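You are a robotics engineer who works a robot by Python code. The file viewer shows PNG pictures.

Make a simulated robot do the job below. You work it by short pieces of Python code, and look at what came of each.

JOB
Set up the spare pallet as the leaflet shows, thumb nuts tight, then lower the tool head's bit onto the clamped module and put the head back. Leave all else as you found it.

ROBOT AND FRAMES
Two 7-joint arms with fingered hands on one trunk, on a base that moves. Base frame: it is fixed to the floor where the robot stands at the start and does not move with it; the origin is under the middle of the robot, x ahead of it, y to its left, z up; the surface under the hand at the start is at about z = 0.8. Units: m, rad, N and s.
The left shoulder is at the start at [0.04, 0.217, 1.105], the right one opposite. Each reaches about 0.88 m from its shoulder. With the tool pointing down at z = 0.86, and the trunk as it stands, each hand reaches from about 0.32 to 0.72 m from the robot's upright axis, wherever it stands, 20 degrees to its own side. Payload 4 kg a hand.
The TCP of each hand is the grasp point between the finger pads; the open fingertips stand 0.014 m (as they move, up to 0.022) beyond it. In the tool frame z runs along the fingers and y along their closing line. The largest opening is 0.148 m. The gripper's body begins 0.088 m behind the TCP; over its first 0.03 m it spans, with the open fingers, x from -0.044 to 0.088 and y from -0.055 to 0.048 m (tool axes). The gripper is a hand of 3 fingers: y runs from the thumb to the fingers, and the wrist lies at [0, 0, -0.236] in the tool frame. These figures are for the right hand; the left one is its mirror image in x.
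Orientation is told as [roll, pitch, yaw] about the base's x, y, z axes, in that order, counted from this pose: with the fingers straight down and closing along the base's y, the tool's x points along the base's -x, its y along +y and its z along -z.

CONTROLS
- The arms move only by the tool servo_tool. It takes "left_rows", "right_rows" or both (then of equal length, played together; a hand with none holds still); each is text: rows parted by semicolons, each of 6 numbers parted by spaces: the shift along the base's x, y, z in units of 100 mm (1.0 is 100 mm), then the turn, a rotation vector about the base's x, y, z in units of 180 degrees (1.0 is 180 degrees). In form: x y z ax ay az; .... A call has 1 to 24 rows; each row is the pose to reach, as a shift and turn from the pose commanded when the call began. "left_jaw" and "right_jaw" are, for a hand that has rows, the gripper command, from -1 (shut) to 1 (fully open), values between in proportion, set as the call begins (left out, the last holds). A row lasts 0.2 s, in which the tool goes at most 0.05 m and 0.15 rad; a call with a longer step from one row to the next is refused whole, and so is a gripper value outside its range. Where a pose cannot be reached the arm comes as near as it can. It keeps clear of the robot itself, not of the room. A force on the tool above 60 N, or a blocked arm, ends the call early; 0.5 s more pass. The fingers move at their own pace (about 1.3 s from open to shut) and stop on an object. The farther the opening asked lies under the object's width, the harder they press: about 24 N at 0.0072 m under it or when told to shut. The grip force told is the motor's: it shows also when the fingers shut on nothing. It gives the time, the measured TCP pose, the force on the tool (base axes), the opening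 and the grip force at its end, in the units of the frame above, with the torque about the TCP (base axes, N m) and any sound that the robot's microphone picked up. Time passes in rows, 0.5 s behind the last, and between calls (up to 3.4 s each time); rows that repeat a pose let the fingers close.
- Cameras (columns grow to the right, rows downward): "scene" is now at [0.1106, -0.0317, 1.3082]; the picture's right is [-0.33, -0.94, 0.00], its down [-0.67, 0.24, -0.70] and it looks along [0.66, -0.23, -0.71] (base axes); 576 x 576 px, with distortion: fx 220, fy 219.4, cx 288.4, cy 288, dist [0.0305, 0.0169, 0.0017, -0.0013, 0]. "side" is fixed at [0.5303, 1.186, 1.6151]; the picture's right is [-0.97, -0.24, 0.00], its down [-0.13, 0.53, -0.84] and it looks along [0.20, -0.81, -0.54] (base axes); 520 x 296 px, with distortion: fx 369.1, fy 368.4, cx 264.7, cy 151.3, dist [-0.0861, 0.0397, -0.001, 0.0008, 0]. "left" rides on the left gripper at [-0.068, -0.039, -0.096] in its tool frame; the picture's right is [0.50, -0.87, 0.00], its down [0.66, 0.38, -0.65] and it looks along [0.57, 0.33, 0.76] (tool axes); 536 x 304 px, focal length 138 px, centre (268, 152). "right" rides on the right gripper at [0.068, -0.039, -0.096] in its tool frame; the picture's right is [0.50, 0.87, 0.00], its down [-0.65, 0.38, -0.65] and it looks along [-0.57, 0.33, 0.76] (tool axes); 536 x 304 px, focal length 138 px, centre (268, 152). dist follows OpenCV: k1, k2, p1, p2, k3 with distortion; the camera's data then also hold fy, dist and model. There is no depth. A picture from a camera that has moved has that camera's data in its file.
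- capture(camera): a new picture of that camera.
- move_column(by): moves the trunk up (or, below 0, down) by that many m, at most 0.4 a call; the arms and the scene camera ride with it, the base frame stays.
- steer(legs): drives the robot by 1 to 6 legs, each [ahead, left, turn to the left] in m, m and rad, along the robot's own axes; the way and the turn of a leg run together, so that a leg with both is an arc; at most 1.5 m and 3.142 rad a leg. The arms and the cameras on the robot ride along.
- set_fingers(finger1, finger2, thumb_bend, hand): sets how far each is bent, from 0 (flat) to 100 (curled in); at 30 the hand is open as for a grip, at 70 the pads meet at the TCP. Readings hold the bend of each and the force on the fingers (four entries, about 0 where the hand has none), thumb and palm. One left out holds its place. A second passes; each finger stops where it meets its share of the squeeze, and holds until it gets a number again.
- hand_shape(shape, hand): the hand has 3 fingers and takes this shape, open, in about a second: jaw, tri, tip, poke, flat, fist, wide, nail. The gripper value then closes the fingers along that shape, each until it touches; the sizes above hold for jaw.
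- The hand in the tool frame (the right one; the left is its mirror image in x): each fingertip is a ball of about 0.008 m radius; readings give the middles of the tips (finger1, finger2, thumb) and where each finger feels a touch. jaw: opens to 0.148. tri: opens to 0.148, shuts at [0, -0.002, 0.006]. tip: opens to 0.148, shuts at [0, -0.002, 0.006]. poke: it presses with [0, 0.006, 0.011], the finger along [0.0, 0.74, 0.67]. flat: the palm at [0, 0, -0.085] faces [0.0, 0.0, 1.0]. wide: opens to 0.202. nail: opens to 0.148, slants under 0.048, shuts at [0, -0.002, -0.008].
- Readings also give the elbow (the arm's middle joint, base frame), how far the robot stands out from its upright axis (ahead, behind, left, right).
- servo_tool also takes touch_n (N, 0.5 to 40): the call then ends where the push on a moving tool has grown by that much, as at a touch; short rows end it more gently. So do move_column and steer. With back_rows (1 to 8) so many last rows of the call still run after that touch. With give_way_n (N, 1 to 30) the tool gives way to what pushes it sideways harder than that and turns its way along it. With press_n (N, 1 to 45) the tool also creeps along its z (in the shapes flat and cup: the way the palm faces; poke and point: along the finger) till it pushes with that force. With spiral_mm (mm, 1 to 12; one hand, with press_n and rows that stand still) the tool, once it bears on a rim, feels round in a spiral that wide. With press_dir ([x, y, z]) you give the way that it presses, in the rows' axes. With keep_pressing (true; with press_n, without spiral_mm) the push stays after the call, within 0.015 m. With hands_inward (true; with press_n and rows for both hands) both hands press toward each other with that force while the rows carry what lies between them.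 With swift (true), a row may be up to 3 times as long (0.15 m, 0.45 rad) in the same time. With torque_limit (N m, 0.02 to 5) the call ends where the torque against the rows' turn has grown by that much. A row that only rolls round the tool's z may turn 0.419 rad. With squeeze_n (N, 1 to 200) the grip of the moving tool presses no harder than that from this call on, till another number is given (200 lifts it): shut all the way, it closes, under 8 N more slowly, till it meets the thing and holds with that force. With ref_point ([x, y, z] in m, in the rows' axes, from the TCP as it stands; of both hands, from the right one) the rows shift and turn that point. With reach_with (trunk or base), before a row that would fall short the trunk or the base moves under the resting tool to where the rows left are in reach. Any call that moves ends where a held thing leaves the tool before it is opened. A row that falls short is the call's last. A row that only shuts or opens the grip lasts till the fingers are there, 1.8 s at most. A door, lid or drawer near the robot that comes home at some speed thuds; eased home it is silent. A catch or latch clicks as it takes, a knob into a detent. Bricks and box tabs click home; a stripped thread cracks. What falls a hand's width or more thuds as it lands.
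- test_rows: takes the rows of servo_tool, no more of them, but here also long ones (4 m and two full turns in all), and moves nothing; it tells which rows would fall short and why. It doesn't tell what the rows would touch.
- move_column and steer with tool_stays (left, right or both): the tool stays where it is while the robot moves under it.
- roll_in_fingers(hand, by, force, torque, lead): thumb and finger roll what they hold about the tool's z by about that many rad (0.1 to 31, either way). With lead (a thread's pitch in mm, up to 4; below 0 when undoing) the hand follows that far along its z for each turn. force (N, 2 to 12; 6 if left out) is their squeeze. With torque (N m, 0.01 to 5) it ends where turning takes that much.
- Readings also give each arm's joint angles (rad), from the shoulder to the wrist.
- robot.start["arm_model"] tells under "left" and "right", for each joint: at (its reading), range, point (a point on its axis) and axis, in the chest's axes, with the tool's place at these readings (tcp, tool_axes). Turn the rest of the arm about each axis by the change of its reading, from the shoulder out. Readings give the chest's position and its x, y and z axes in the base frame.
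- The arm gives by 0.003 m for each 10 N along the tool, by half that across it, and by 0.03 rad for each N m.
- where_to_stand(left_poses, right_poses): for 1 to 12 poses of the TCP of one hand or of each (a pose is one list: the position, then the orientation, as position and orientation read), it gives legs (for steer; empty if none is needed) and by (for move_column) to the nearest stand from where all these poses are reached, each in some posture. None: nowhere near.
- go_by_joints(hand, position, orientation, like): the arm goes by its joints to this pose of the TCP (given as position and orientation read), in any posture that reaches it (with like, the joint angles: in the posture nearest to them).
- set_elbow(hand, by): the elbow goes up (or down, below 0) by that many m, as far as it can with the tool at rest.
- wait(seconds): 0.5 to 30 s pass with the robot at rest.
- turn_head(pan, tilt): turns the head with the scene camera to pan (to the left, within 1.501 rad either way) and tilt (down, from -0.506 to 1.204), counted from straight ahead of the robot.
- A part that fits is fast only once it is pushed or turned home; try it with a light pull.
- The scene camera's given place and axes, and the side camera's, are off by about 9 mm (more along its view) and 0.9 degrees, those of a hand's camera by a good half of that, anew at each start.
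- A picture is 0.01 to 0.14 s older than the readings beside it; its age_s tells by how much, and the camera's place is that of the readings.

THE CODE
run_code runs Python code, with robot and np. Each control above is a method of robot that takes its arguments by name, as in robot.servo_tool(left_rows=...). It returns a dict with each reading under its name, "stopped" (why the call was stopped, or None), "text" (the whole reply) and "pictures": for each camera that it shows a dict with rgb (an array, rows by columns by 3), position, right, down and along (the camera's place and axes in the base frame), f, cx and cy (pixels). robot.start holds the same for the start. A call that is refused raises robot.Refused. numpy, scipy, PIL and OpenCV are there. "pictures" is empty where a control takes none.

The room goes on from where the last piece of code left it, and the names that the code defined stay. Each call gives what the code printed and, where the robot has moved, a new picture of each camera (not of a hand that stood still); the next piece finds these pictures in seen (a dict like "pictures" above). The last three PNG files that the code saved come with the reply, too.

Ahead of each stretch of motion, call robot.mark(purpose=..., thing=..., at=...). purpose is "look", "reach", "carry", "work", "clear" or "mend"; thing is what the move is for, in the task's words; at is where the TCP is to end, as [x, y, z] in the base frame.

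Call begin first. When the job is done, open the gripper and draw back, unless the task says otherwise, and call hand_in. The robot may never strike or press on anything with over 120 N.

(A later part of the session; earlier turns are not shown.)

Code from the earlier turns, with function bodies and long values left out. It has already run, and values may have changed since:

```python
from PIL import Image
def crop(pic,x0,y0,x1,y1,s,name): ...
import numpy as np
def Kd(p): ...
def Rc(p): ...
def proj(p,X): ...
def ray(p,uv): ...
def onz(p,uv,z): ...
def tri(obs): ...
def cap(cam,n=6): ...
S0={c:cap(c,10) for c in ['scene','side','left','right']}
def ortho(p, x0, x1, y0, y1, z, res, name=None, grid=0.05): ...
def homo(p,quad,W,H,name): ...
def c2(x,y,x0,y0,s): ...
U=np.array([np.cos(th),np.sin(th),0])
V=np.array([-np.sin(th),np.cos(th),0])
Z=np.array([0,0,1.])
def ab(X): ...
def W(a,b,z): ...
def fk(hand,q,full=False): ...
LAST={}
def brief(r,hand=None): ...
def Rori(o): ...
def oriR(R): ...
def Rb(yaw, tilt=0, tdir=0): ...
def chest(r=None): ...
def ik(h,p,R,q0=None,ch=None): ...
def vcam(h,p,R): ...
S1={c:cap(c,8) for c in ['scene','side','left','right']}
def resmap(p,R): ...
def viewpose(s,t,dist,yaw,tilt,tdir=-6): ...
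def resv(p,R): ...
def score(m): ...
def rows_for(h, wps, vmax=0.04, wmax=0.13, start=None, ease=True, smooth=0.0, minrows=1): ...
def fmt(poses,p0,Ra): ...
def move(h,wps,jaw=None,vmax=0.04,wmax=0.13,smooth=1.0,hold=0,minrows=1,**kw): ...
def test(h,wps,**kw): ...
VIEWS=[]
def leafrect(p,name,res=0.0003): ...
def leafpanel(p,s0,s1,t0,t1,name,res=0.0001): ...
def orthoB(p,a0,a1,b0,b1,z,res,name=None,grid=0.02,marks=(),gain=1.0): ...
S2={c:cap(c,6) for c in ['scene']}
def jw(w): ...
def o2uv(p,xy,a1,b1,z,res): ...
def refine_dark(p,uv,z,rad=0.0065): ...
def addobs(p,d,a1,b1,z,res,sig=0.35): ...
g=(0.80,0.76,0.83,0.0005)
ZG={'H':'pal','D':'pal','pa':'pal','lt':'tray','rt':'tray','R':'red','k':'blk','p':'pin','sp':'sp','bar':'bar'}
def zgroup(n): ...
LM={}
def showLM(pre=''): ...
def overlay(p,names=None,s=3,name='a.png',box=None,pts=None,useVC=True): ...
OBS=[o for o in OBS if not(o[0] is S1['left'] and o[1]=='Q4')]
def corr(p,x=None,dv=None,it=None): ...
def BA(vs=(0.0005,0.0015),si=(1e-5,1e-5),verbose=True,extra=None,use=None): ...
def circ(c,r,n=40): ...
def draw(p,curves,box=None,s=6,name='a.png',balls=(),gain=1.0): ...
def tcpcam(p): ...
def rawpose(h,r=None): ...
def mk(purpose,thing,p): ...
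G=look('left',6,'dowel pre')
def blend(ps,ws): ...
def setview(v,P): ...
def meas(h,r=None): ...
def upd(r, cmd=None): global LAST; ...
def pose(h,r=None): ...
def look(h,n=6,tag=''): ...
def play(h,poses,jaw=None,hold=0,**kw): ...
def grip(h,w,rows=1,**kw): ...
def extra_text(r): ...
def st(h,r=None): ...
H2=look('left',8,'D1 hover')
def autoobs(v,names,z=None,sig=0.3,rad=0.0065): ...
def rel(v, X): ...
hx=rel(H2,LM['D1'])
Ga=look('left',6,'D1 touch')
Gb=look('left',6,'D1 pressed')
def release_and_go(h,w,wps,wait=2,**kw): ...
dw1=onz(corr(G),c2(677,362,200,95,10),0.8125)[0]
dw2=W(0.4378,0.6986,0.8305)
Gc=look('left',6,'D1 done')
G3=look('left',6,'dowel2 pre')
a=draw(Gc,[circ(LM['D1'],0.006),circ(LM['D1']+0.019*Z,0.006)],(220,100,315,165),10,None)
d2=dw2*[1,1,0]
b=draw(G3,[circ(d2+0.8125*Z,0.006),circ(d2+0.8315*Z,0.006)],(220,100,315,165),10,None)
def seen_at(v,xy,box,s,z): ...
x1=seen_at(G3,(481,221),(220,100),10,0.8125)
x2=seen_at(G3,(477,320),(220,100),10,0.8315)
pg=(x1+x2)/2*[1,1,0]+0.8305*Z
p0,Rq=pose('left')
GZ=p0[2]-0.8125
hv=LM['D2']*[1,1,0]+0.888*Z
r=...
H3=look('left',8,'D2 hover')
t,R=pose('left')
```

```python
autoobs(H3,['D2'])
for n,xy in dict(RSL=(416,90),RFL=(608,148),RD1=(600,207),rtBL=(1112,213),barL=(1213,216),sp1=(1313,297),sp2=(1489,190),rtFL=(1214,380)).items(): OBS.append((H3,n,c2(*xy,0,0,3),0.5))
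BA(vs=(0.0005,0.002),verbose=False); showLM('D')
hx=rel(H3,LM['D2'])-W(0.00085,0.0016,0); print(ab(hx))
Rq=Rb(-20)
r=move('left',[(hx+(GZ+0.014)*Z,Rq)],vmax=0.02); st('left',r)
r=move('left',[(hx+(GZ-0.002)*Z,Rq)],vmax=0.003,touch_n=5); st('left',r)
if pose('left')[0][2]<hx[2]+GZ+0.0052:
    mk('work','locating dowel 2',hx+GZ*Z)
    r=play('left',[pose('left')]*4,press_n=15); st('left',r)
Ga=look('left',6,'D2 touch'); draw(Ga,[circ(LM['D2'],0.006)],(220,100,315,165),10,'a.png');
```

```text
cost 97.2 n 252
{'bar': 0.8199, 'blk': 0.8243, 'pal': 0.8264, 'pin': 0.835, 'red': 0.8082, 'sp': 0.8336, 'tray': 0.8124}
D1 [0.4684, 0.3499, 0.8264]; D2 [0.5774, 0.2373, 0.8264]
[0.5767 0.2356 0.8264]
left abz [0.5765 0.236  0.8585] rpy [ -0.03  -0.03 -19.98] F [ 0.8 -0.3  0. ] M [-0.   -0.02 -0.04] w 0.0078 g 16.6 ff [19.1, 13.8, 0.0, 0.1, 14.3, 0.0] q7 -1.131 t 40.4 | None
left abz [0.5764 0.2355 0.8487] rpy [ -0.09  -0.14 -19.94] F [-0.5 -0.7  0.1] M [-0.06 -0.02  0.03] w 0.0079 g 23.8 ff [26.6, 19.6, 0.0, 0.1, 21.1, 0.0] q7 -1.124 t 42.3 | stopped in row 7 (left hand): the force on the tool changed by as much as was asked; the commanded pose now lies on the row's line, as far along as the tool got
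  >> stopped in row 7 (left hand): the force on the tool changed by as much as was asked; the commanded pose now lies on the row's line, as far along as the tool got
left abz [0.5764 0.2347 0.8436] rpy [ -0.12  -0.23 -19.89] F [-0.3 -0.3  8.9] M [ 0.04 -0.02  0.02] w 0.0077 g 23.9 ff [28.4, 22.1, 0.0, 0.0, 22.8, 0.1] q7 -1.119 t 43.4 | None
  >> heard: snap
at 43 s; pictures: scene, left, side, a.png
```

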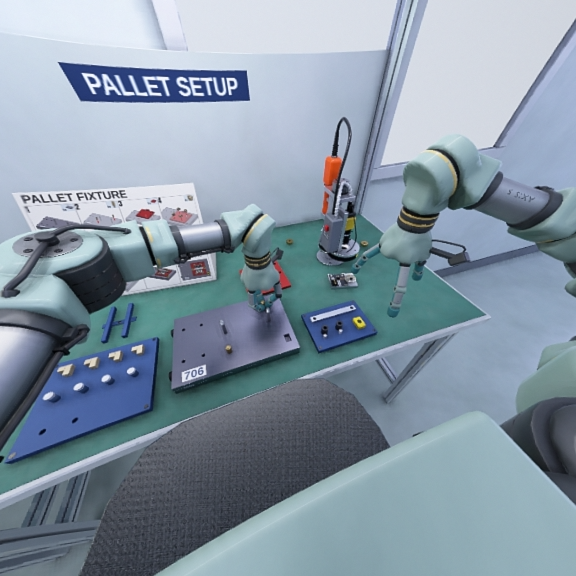

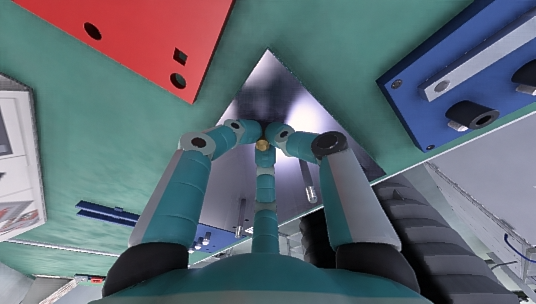

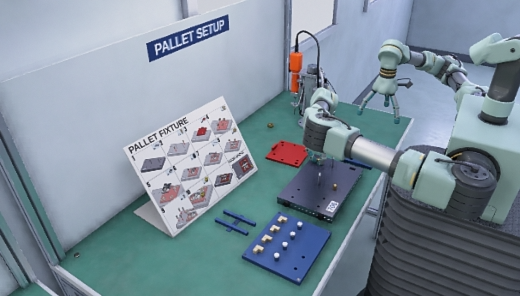

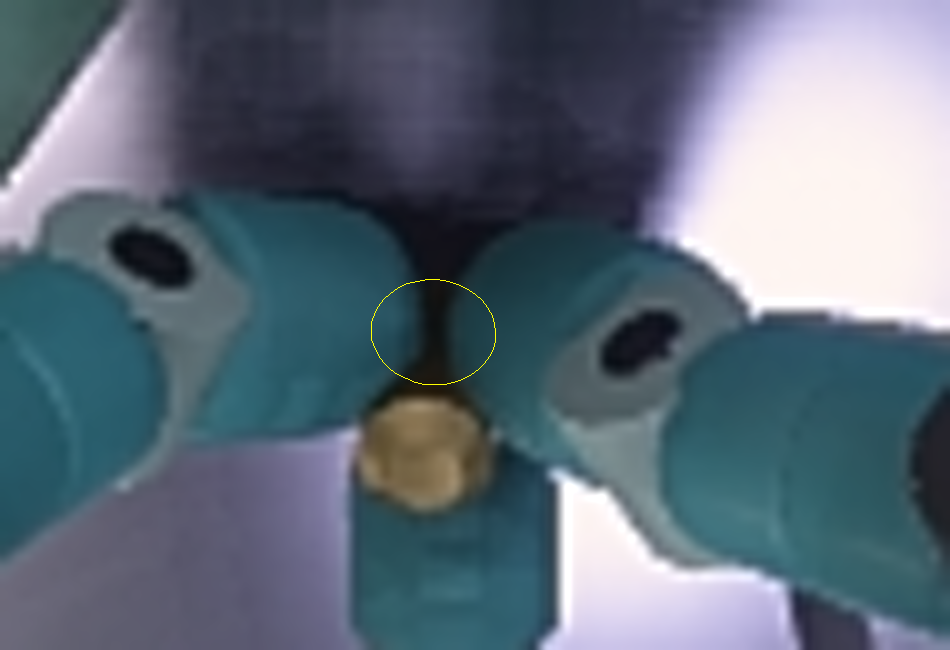

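```python
orthoB(corr(H3),0.64,0.76,0.17,0.29,0.8082,0.00012,'a.png',grid=0.01,gain=1.3)
orthoB(corr(S2['scene']),0.63,0.81,0.11,0.29,0.8082,0.00018,'b.png',grid=0.01,gain=1.3)
Gt=VIEWS[[v['tag'] for v in VIEWS].index('D1 touch')]
a=draw(H2,[],(215,40,275,90),10,None); b=draw(H2,[],(370,0,470,50),10,None); c=draw(Ga,[],(230,160,330,210),10,None); d=draw(Gt,[],(205,50,265,100),10,None)
Image.fromarray(np.vstack([np.hstack([a,b]),np.hstack([d,c])])).save('c.png')
showLM('R')
```

```text
RBL [0.7628, 0.2385, 0.8082]; RBR [0.7659, 0.1651, 0.8082]; RD1 [0.66, 0.2525, 0.8082]; RD2 [0.7765, 0.147, 0.8081]; RFL [0.6646, 0.2336, 0.8081]; RFR [0.6689, 0.1602, 0.8081]; RSL [0.7173, 0.2581, 0.8082]; RSR [0.7238, 0.1422, 0.8082]
at 43 s; pictures: a.png, b.png, c.png
```

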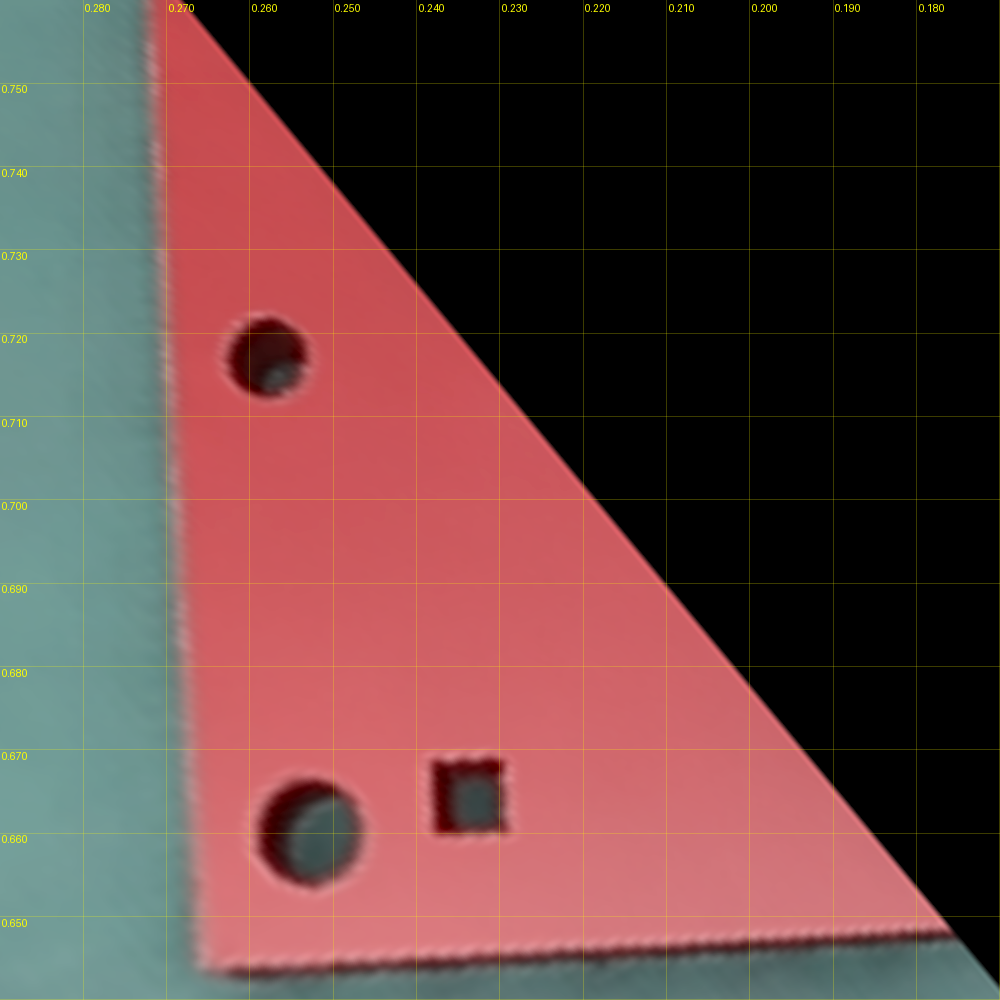

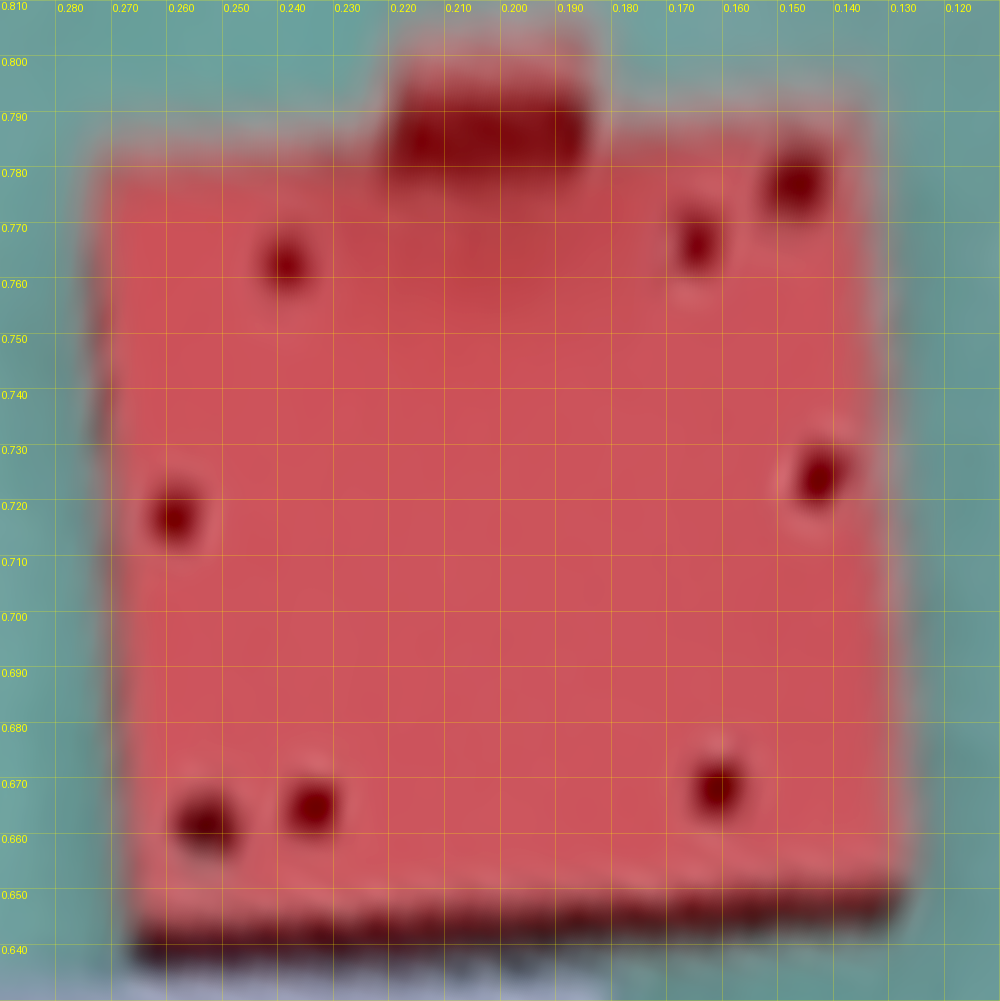

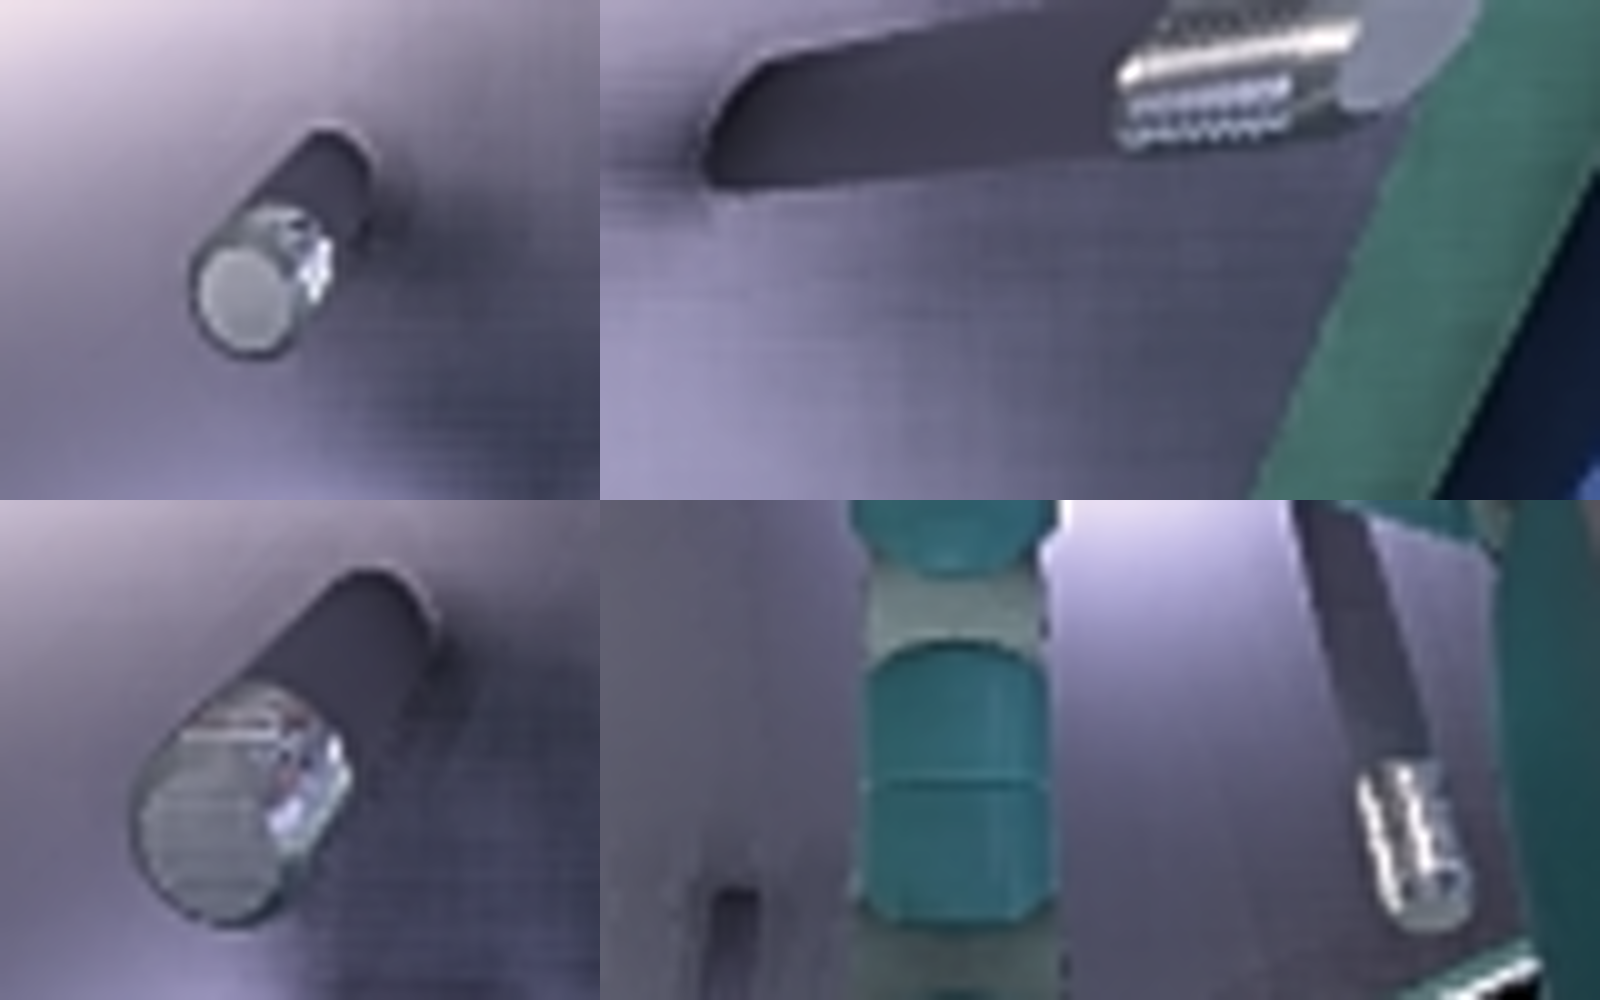

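```python
ZG['st']='stud'
def zgroup(n):
    if n=='Hs': return None
    for k in ['pa','lt','rt','sp','st','bar','H','D','R','k','p']:
        if n.startswith(k): return ZG[k]
autoobs(Gt,['HBL']); 
OBS+= [(H2,'stL',c2(245,298,215,40,10),0.35),(Gt,'stL',c2(215,345,205,50,10),0.5),(H2,'stR',c2(808,35,370,0,10),1.0),(Ga,'stR',c2(835,408,230,160,10),0.5)]
addobs(S1['left'],dict(stL=(826,578),stR=(1110,580)),*g,sig=0.5); addobs(S0['left'],dict(stR=(1029,538)),*g,sig=0.5); addobs(S2['scene'],dict(stL=(821,458),stR=(1075,458)),*g,sig=0.6)
OBS=[o for o in OBS if not(o[0] is H3 and o[1] in('RSL','RFL','RD1'))]
addobs(corr(H3),{},0,0,0,0)
for n,xy in dict(RSL=(268,357),RFL=(468,796),RD1=(311,832),Rc1=(198,971)).items(): OBS.append((H3,n,o2uv(corr(H3),xy,0.76,0.29,0.8082,0.00012),0.3))
overlay(Ga,s=3,name='a.png')
BA(vs=(0.0005,0.002),verbose=False); showLM('st'); showLM('D'); showLM('R'); showLM('H')
pc=W(0.718,0.200,0.815)
for yaw in [93,-87]:
    q=None
    for k in np.linspace(0,1,8):
        q,e,er=ik('right',pose('right')[0]*(1-k)+pc*k,Rb(yaw*k),q)
    print(yaw,q.round(2),e,er); q,e,er=ik('right',W(0.523,0.294,0.84),Rb(yaw-3),q); print(q.round(2),e,er)
test('right',[(pc+0.1*Z,Rb(93)),(pc,Rb(93))]);
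```

```text
cost 103.6 n 265
{'bar': 0.8197, 'blk': 0.8241, 'pal': 0.8262, 'pin': 0.8348, 'red': 0.808, 'sp': 0.8334, 'stud': 0.8777, 'tray': 0.8122}
stL [0.5249, 0.3519, 0.8777]; stR [0.524, 0.2357, 0.8778]
D1 [0.4684, 0.3499, 0.8262]; D2 [0.5774, 0.2372, 0.8262]
RBL [0.7629, 0.2383, 0.808]; RBR [0.766, 0.1649, 0.808]; RD1 [0.6602, 0.2525, 0.808]; RD2 [0.7766, 0.1468, 0.8079]; RFL [0.6646, 0.2337, 0.8079]; RFR [0.6689, 0.16, 0.8079]; RSL [0.7173, 0.2577, 0.8079]; RSR [0.7238, 0.142, 0.808]; Rc1 [0.6436, 0.2661, 0.808]
HBL [0.5729, 0.4536, 0.8262]; HBR [0.5725, 0.4097, 0.8262]; HFL [0.481, 0.454, 0.8262]; HFR [0.4803, 0.4104, 0.8262]; Hs [0.6824, 0.6255, 0.8017]
93 [ 1.46  0.2  -1.51  0.79 -2.26  1.84 -0.04] 6.916490983974673e-06 4.4472586733032253e-05
[ 1.39  0.33 -1.42  1.8  -2.44  2.1   0.73] 6.86613048654834e-06 4.7605980682126566e-05
-87 [ 1.3   0.15 -1.03  0.79 -2.85  2.13  2.88] 4.9651368493518755e-06 2.1783877102784626e-05
[ 1.23  0.22 -1.09  1.47 -2.85  2.67  2.99] 0.02648008326303803 0.3190706219320954
16 every row is in reach
right fingertips at the last pose, as now bent (base frame): [[0.689, -0.071, 0.811], [0.722, 0.067, 0.811], [0.825, -0.03, 0.811]]
at 43 s; pictures: scene, side, a.png
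```

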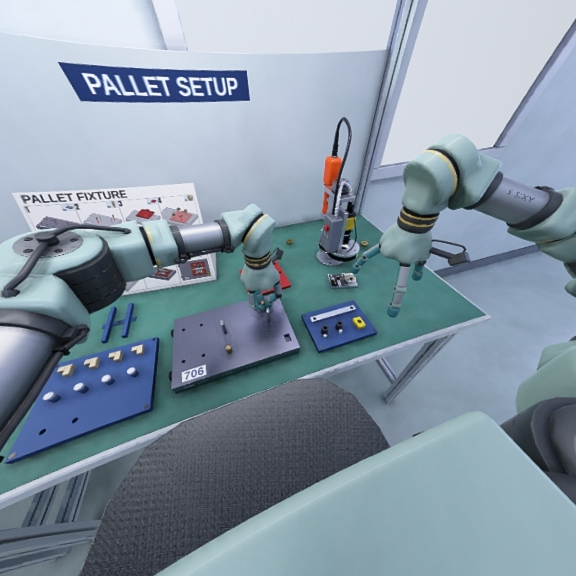

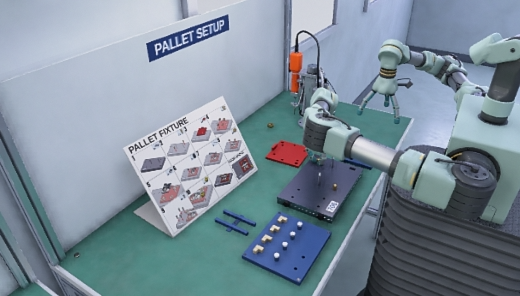

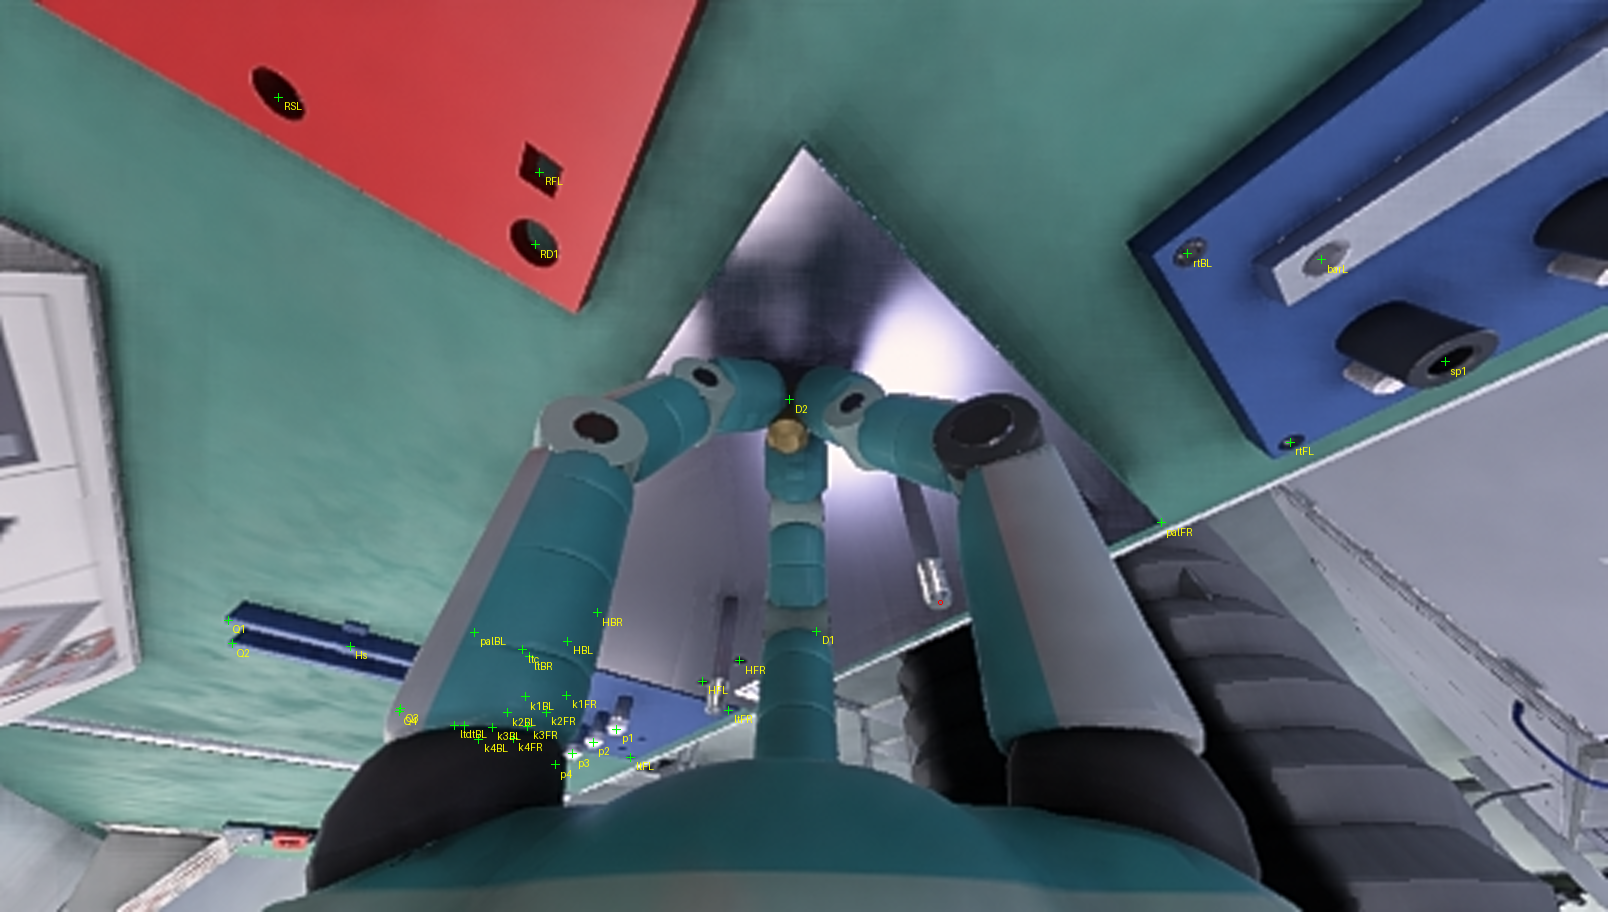

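```python
def play2(pl,pr,jl=None,jr=None,**kw):
    n=max(len(pl),len(pr)); pl=list(pl)+[pl[-1]]*(n-len(pl)); pr=list(pr)+[pr[-1]]*(n-len(pr)); sl,sr=pose('left'),pose('right'); i=0
    while i<n:
        args=dict(left_rows=fmt(pl[i:i+24],*sl),right_rows=fmt(pr[i:i+24],*sr))
        if i==0 and jl is not None: args['left_jaw']=float(jl)
        if i==0 and jr is not None: args['right_jaw']=float(jr)
        r=robot.servo_tool(**args,**kw); sl,sr=pl[i:i+24][-1],pr[i:i+24][-1]; i+=24
        if r['stopped']: upd(r,None); return r
    return upd(r,{'left':sl,'right':sr})
def shape(h,s):
    r=upd(robot.hand_shape(shape=s,hand=h),{}); print(s,r[h+'_gripper_width'],r[h+'_fingertips'],r[h+'_bend']); return r
PC=W(0.7172,0.1997,0); PYAW=2.95
mk('reach','red plate',PC+0.81*Z)
shape('right','wide')
p0,Rq=pose('left'); kc=W(0.5531,0.559,0)
pl=[(p0,Rq)]*2+rows_for('left',[(p0+0.06*Z,Rq),(W(0.585,0.33,0.925),Rb(-18)),(kc+0.90*Z-0.03*V,Rb(-15)),(kc+0.885*Z,Rb(-15))],smooth=0.7)
Rp=Rb(90+PYAW,2.5,0)
pr=[pose('right')]*4+rows_for('right',[(W(0.56,0.06,0.96),Rb(50)),(PC+0.93*Z-0.03*U-0.02*V,Rb(88)),(PC+0.885*Z,Rp)],smooth=1.5)
print(len(pl),len(pr))
r=play2(pl,pr,jl=jw(0.04),jr=0.8); st('left',r); st('right'); print(LAST['right_fingertips'],LAST['right_bend'])
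P1=look('right',8,'plate hover'); overlay(P1,s=3,name='a.png')
K1=look('left',8,'k1 hover'); overlay(K1,s=3,name='b.png')
```

```text
wide 0.2013 [[0.0945, 0.055, -0.0123], [-0.095, 0.0546, -0.0121], [0.0005, -0.1082, -0.0145]] [5.0, 5.0, 0.0]
13 19
left abz [0.5527 0.5598 0.88  ] rpy [  0.01   0.04 -15.42] F [0.6 0.2 0. ] M [ 0.   -0.01 -0.01] w 0.0401 g 0.0 ff [0.0, 0.0, 0.0, 0.0, 0.0, 0.0] q7 -1.306 t 51.7 | None
right abz [0.7165 0.2017 0.8867] rpy [-2.54  0.11 92.81] F [-0.8  0.5 -1.2] M [ 0.01  0.   -0.01] w 0.1805 g 0.1 ff [0.0, 0.1, 0.1, 0.1, 0.1, 0.0] q7 0.035 t 51.7 | None
[[0.0862, 0.0493, -0.0046], [-0.0859, 0.0487, -0.0049], [-0.0005, -0.0995, -0.0043]] [15.0, 15.0, 10.0]
at 52 s; pictures: scene, right, left, side, a.png, b.png
```

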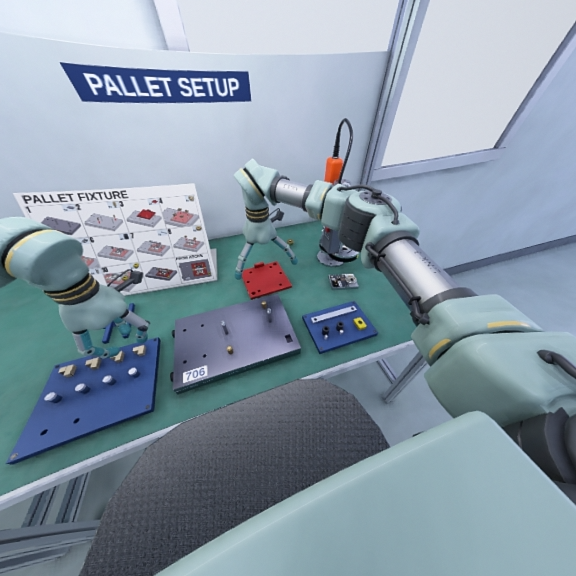

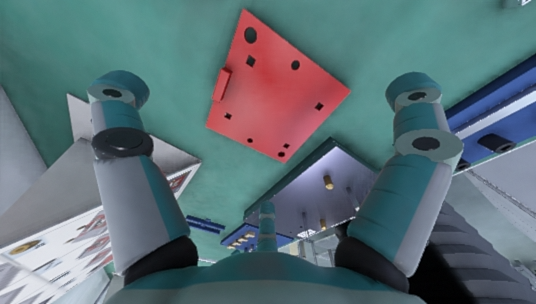

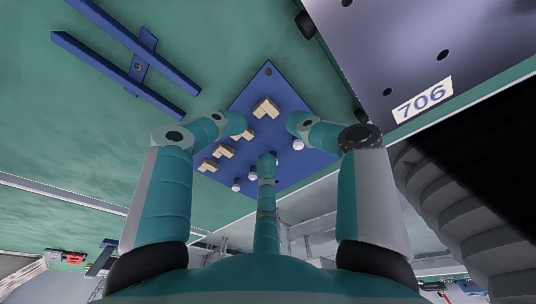

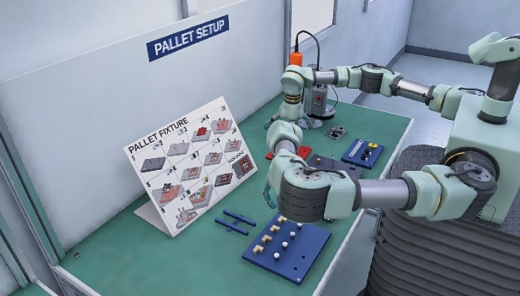

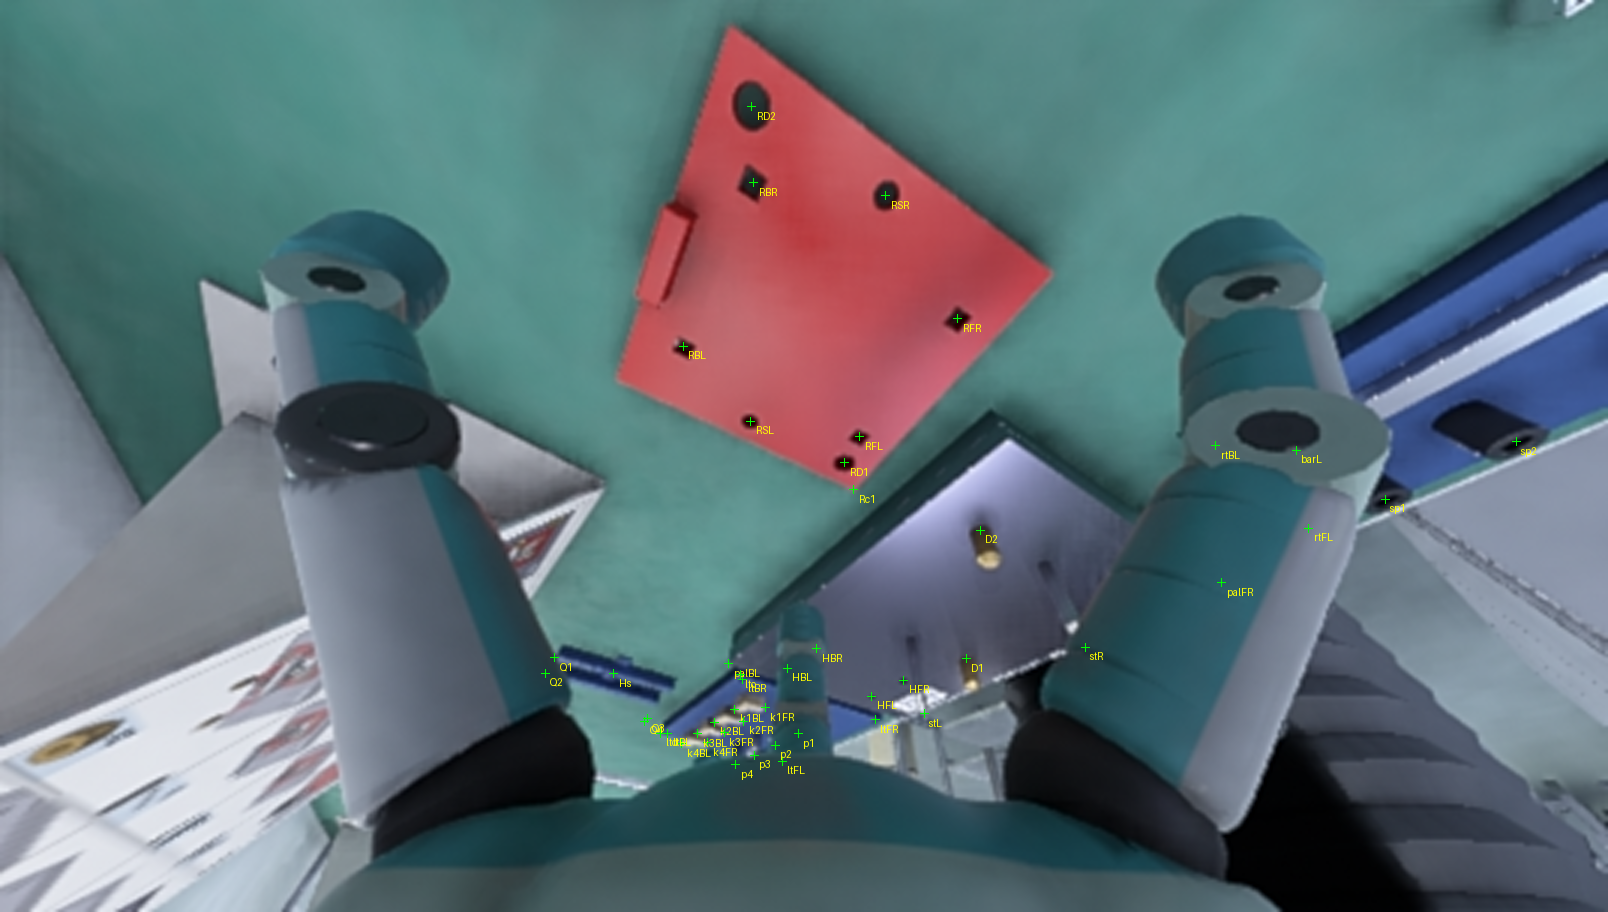

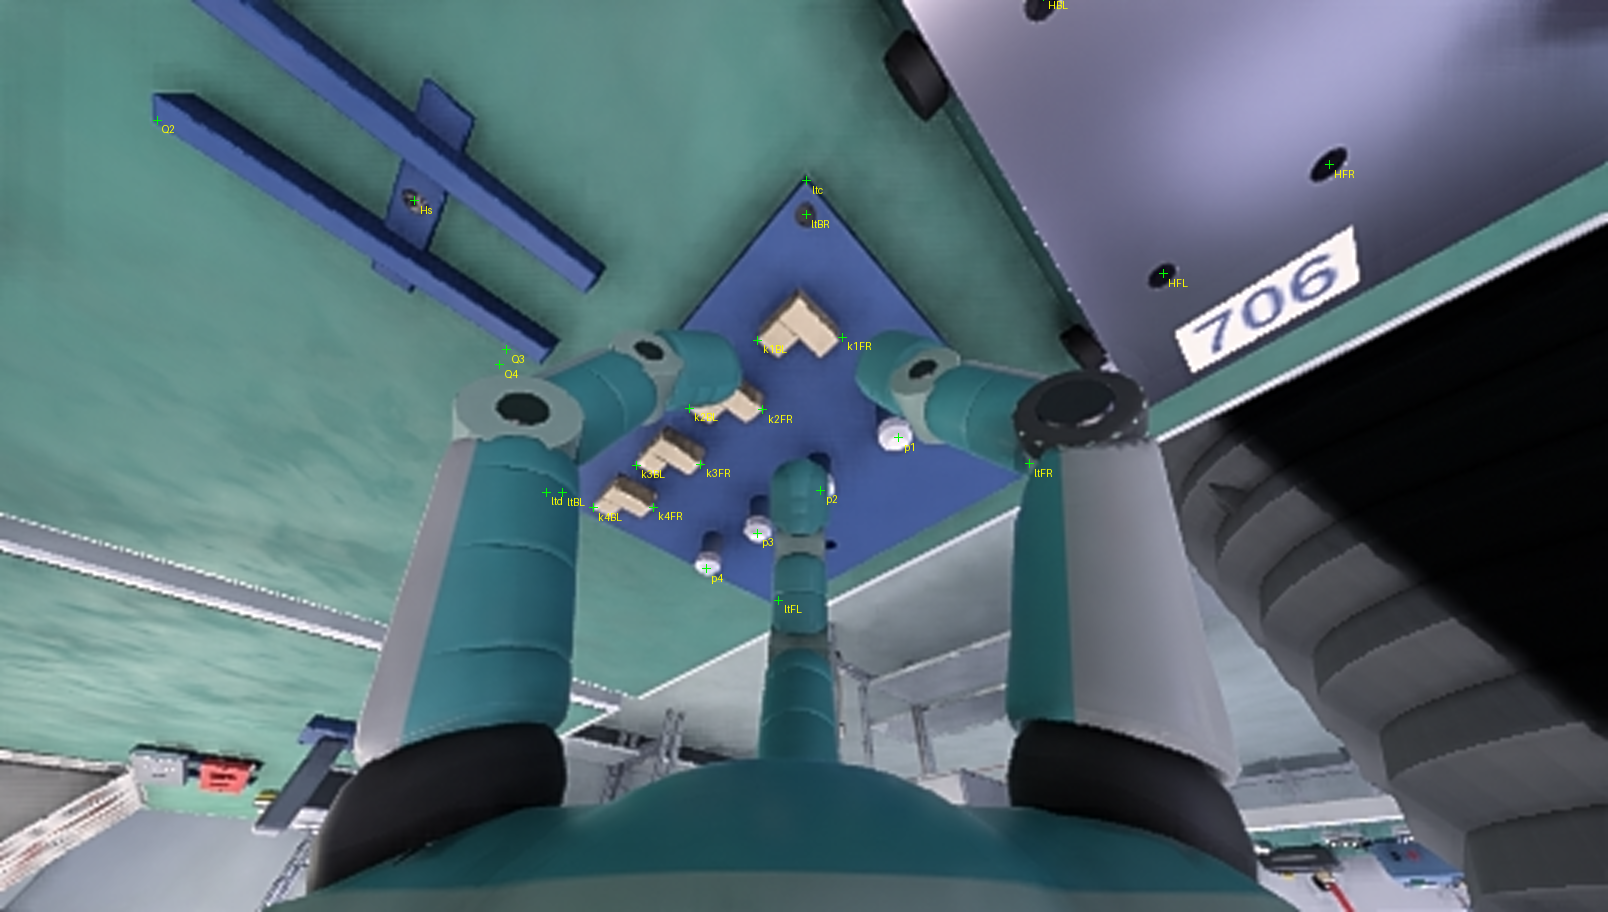

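```python
autoobs(P1,['RD2'],rad=0.010); autoobs(P1,['RBR','RSR','RBL','RFR','RSL'],rad=0.008)
for n,xy in dict(Rc2=(730,26),Rc3=(1053,273),Rc4=(616,379),Rc1=(853,489),sp2=(1517,442)).items(): OBS.append((P1,n,c2(*xy,0,0,3),0.5))
autoobs(K1,['HFL','HFR'])
for n,xy in dict(ltBR=(805,214),Hs=(411,200),k1BL=(758,341),k1FR=(840,338),k2FR=(762,410),k3BL=(637,466),k3FR=(700,465),k4BL=(594,508),k4FR=(654,508)).items(): OBS.append((K1,n,c2(*xy,0,0,3),0.4))
BA(vs=(0.0005,0.002)); showLM('R')
cen=np.mean([LM[n] for n in ['Rc1','Rc2','Rc3','Rc4']],0); print(ab(cen))
cg=rel(P1,cen)*[1,1,0]
pg=cg+0.8122*Z
mk('reach','red plate',pg)
r=move('right',[(pg,Rp)],vmax=0.025); st('right',r)
P2=look('right',6,'plate pre'); overlay(P2,s=3,name='a.png',names=[n for n in LM if n[0]=='R'])
```

```text
cost 114.5 n 300
left [ 2.6  3.4  4.5 -8.8 -7.8  3.6 -0.  -0. ] +- [0.4 1.5 1.4 1.8 1.4 1.3 0.  0. ]
right [-0.3  0.5 -0.7  3.5  0.1 -2.   0.   0. ] +- [0.9 1.6 1.6 3.1 3.  2.8 0.  0. ]
scene [ -0.3   5.2 -10.9  -2.5  -2.5   7.6  -0.    0. ] +- [1.5 2.1 1.9 2.8 2.6 2.  0.  0. ]
side [-0.1  4.5  0.3 -7.6 -7.2  8.   0.  -0. ] +- [3.8 4.3 3.7 3.7 3.4 4.  0.  0. ]
left dowel hover 11 rms 0.21 max 0.46 k3FR dpos abz [-0.2  0.1  0. ] rot [1.  0.4 0.9]
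left stand A 23 rms 0.20 max 0.55 stL dpos abz [-0.1 -0.2 -0. ] rot [-0.1  0.3 -1.4]
left start 22 rms 0.15 max 0.38 stR dpos abz [-0.6  0.1  1.6] rot [-0.6 -1.  -0.2]
scene A 33 rms 0.20 max 1.05 p4 dpos abz [-0.  0.  0.] rot [ 0.   0.1 -0.1]
scene start 24 rms 0.13 max 0.40 rtFR dpos abz [-0.  -0.5  0.1] rot [ 0.4 -0.1  0.1]
right stand A 15 rms 0.10 max 0.27 RD1 dpos abz [ 0. -0.  0.] rot [-0.1  0.2  0.6]
left leaf1 16 rms 0.28 max 0.61 p3 dpos abz [ 0.2  0.1 -0.1] rot [-0.2  0.2  0.4]
left leaf2 8 rms 0.10 max 0.28 ltd dpos abz [-0.1 -0.   0.2] rot [0.2 0.6 0. ]
side start 19 rms 0.14 max 0.31 D2 dpos abz [-0.  0. -0.] rot [ 0.3 -0.1  0. ]
right start 5 rms 0.15 max 0.24 barL dpos abz [-0.1 -0.1 -0.1] rot [-0.3  0.1 -0.2]
left dowel pre 6 rms 0.30 max 0.59 k4FR dpos abz [ 0.1  0.  -0. ] rot [ 0.3 -0.4 -0.4]
left D1 hover 14 rms 0.29 max 0.90 ltBR dpos abz [ 0.2 -0.1 -0.4] rot [-0.1  0.6  0.1]
left D2 hover 10 rms 0.10 max 0.33 rtFL dpos abz [-0.1 -0.   0.1] rot [0.1 0.1 0.9]
left D1 touch 2 rms 0.05 max 0.07 stL dpos abz [0.1 0.3 0.2] rot [ 0.8 -0.2 -0.2]
left D2 touch 1 rms 0.13 max 0.18 stR dpos abz [ 0.1  0.2 -0.1] rot [ 0.1 -0.2 -0.4]
right plate hover 11 rms 0.08 max 0.29 Rc1 dpos abz [-0. -0. -0.] rot [ 0.1 -0.  -0.3]
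left k1 hover 11 rms 0.18 max 0.43 k1FR dpos abz [-0.  -0.2 -0.1] rot [-0.3  0.3 -0.4]
{'bar': 0.8196, 'blk': 0.8241, 'pal': 0.8261, 'pin': 0.8348, 'red': 0.8079, 'sp': 0.8334, 'stud': 0.8777, 'tray': 0.8121}
RBL [0.7621, 0.2388, 0.808]; RBR [0.7661, 0.1654, 0.8079]; RD1 [0.6603, 0.2527, 0.8079]; RD2 [0.7765, 0.1467, 0.8079]; RFL [0.6647, 0.2338, 0.8079]; RFR [0.6688, 0.1602, 0.8079]; RSL [0.7174, 0.2578, 0.8079]; RSR [0.7236, 0.1419, 0.8079]; Rc1 [0.6437, 0.2662, 0.8079]; Rc2 [0.7907, 0.1338, 0.8079]; Rc3 [0.6514, 0.126, 0.8079]; Rc4 [0.7838, 0.2728, 0.8079]
[0.7174 0.1997 0.8079]
right abz [0.7168 0.1979 0.8115] rpy [-2.56  0.15 92.83] F [-0.  -0.5  0.5] M [ 0.   -0.01 -0.01] w 0.1805 g 0.0 ff [0.0, 0.0, 0.0, 0.0, 0.1, 0.0] q7 0.072 t 52.9 | None
at 53 s; pictures: scene, right, side, a.png
```

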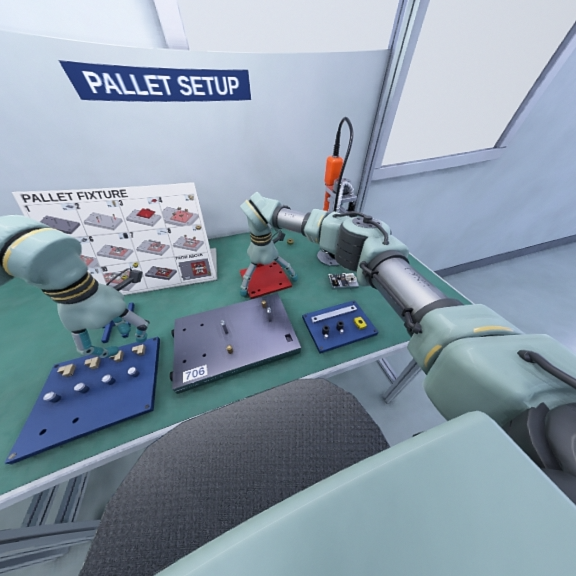

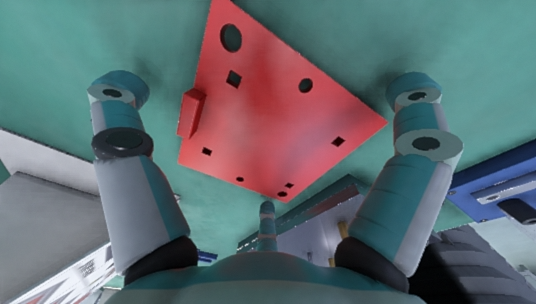

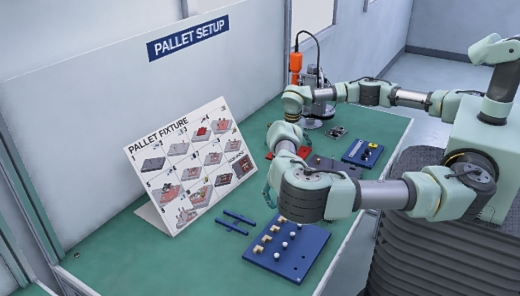

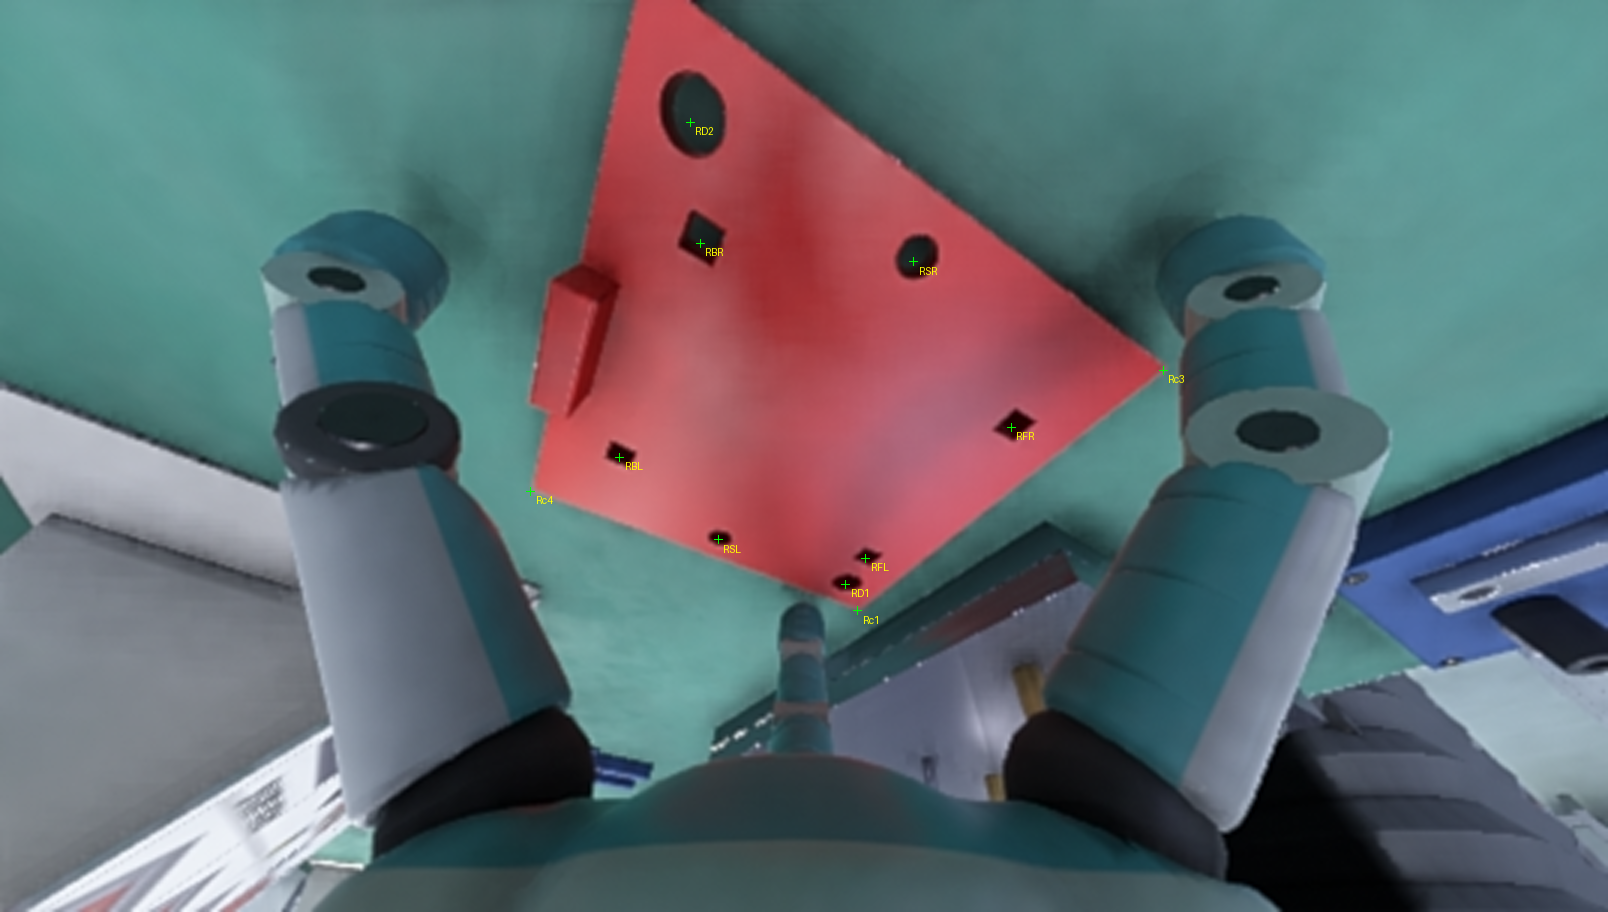

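```python
r=grip('right',0); st('right',r); print(LAST['right_fingertips'],LAST['right_bend'])
P3=look('right',6,'plate gripped'); overlay(P3,s=3,name='a.png',names=[n for n in LM if n[0]=='R'])
print([ (k,v) for k,v in LAST.items() if k.startswith('right') and 'touch' in k])
```

```text
right abz [0.7188 0.1992 0.8134] rpy [-2.52  0.13 92.77] F [2.6 0.3 3.2] M [0.01 0.17 0.  ] w 0.1476 g 23.9 ff [21.3, 21.3, 0.0, 0.1, 15.5, 0.0] q7 0.065 t 55.9 | None
[[0.0738, 0.0382, 0.0044], [-0.0756, 0.0385, 0.0032], [0.0004, -0.0721, 0.0085]] [29.0, 27.0, 32.0]
[('right_touch', [[0.0693, 0.038, 0.0018], [-0.0708, 0.0387, 0.0021], [0.0, -0.067, 0.0007]])]
at 56 s; pictures: scene, right, side, a.png
```

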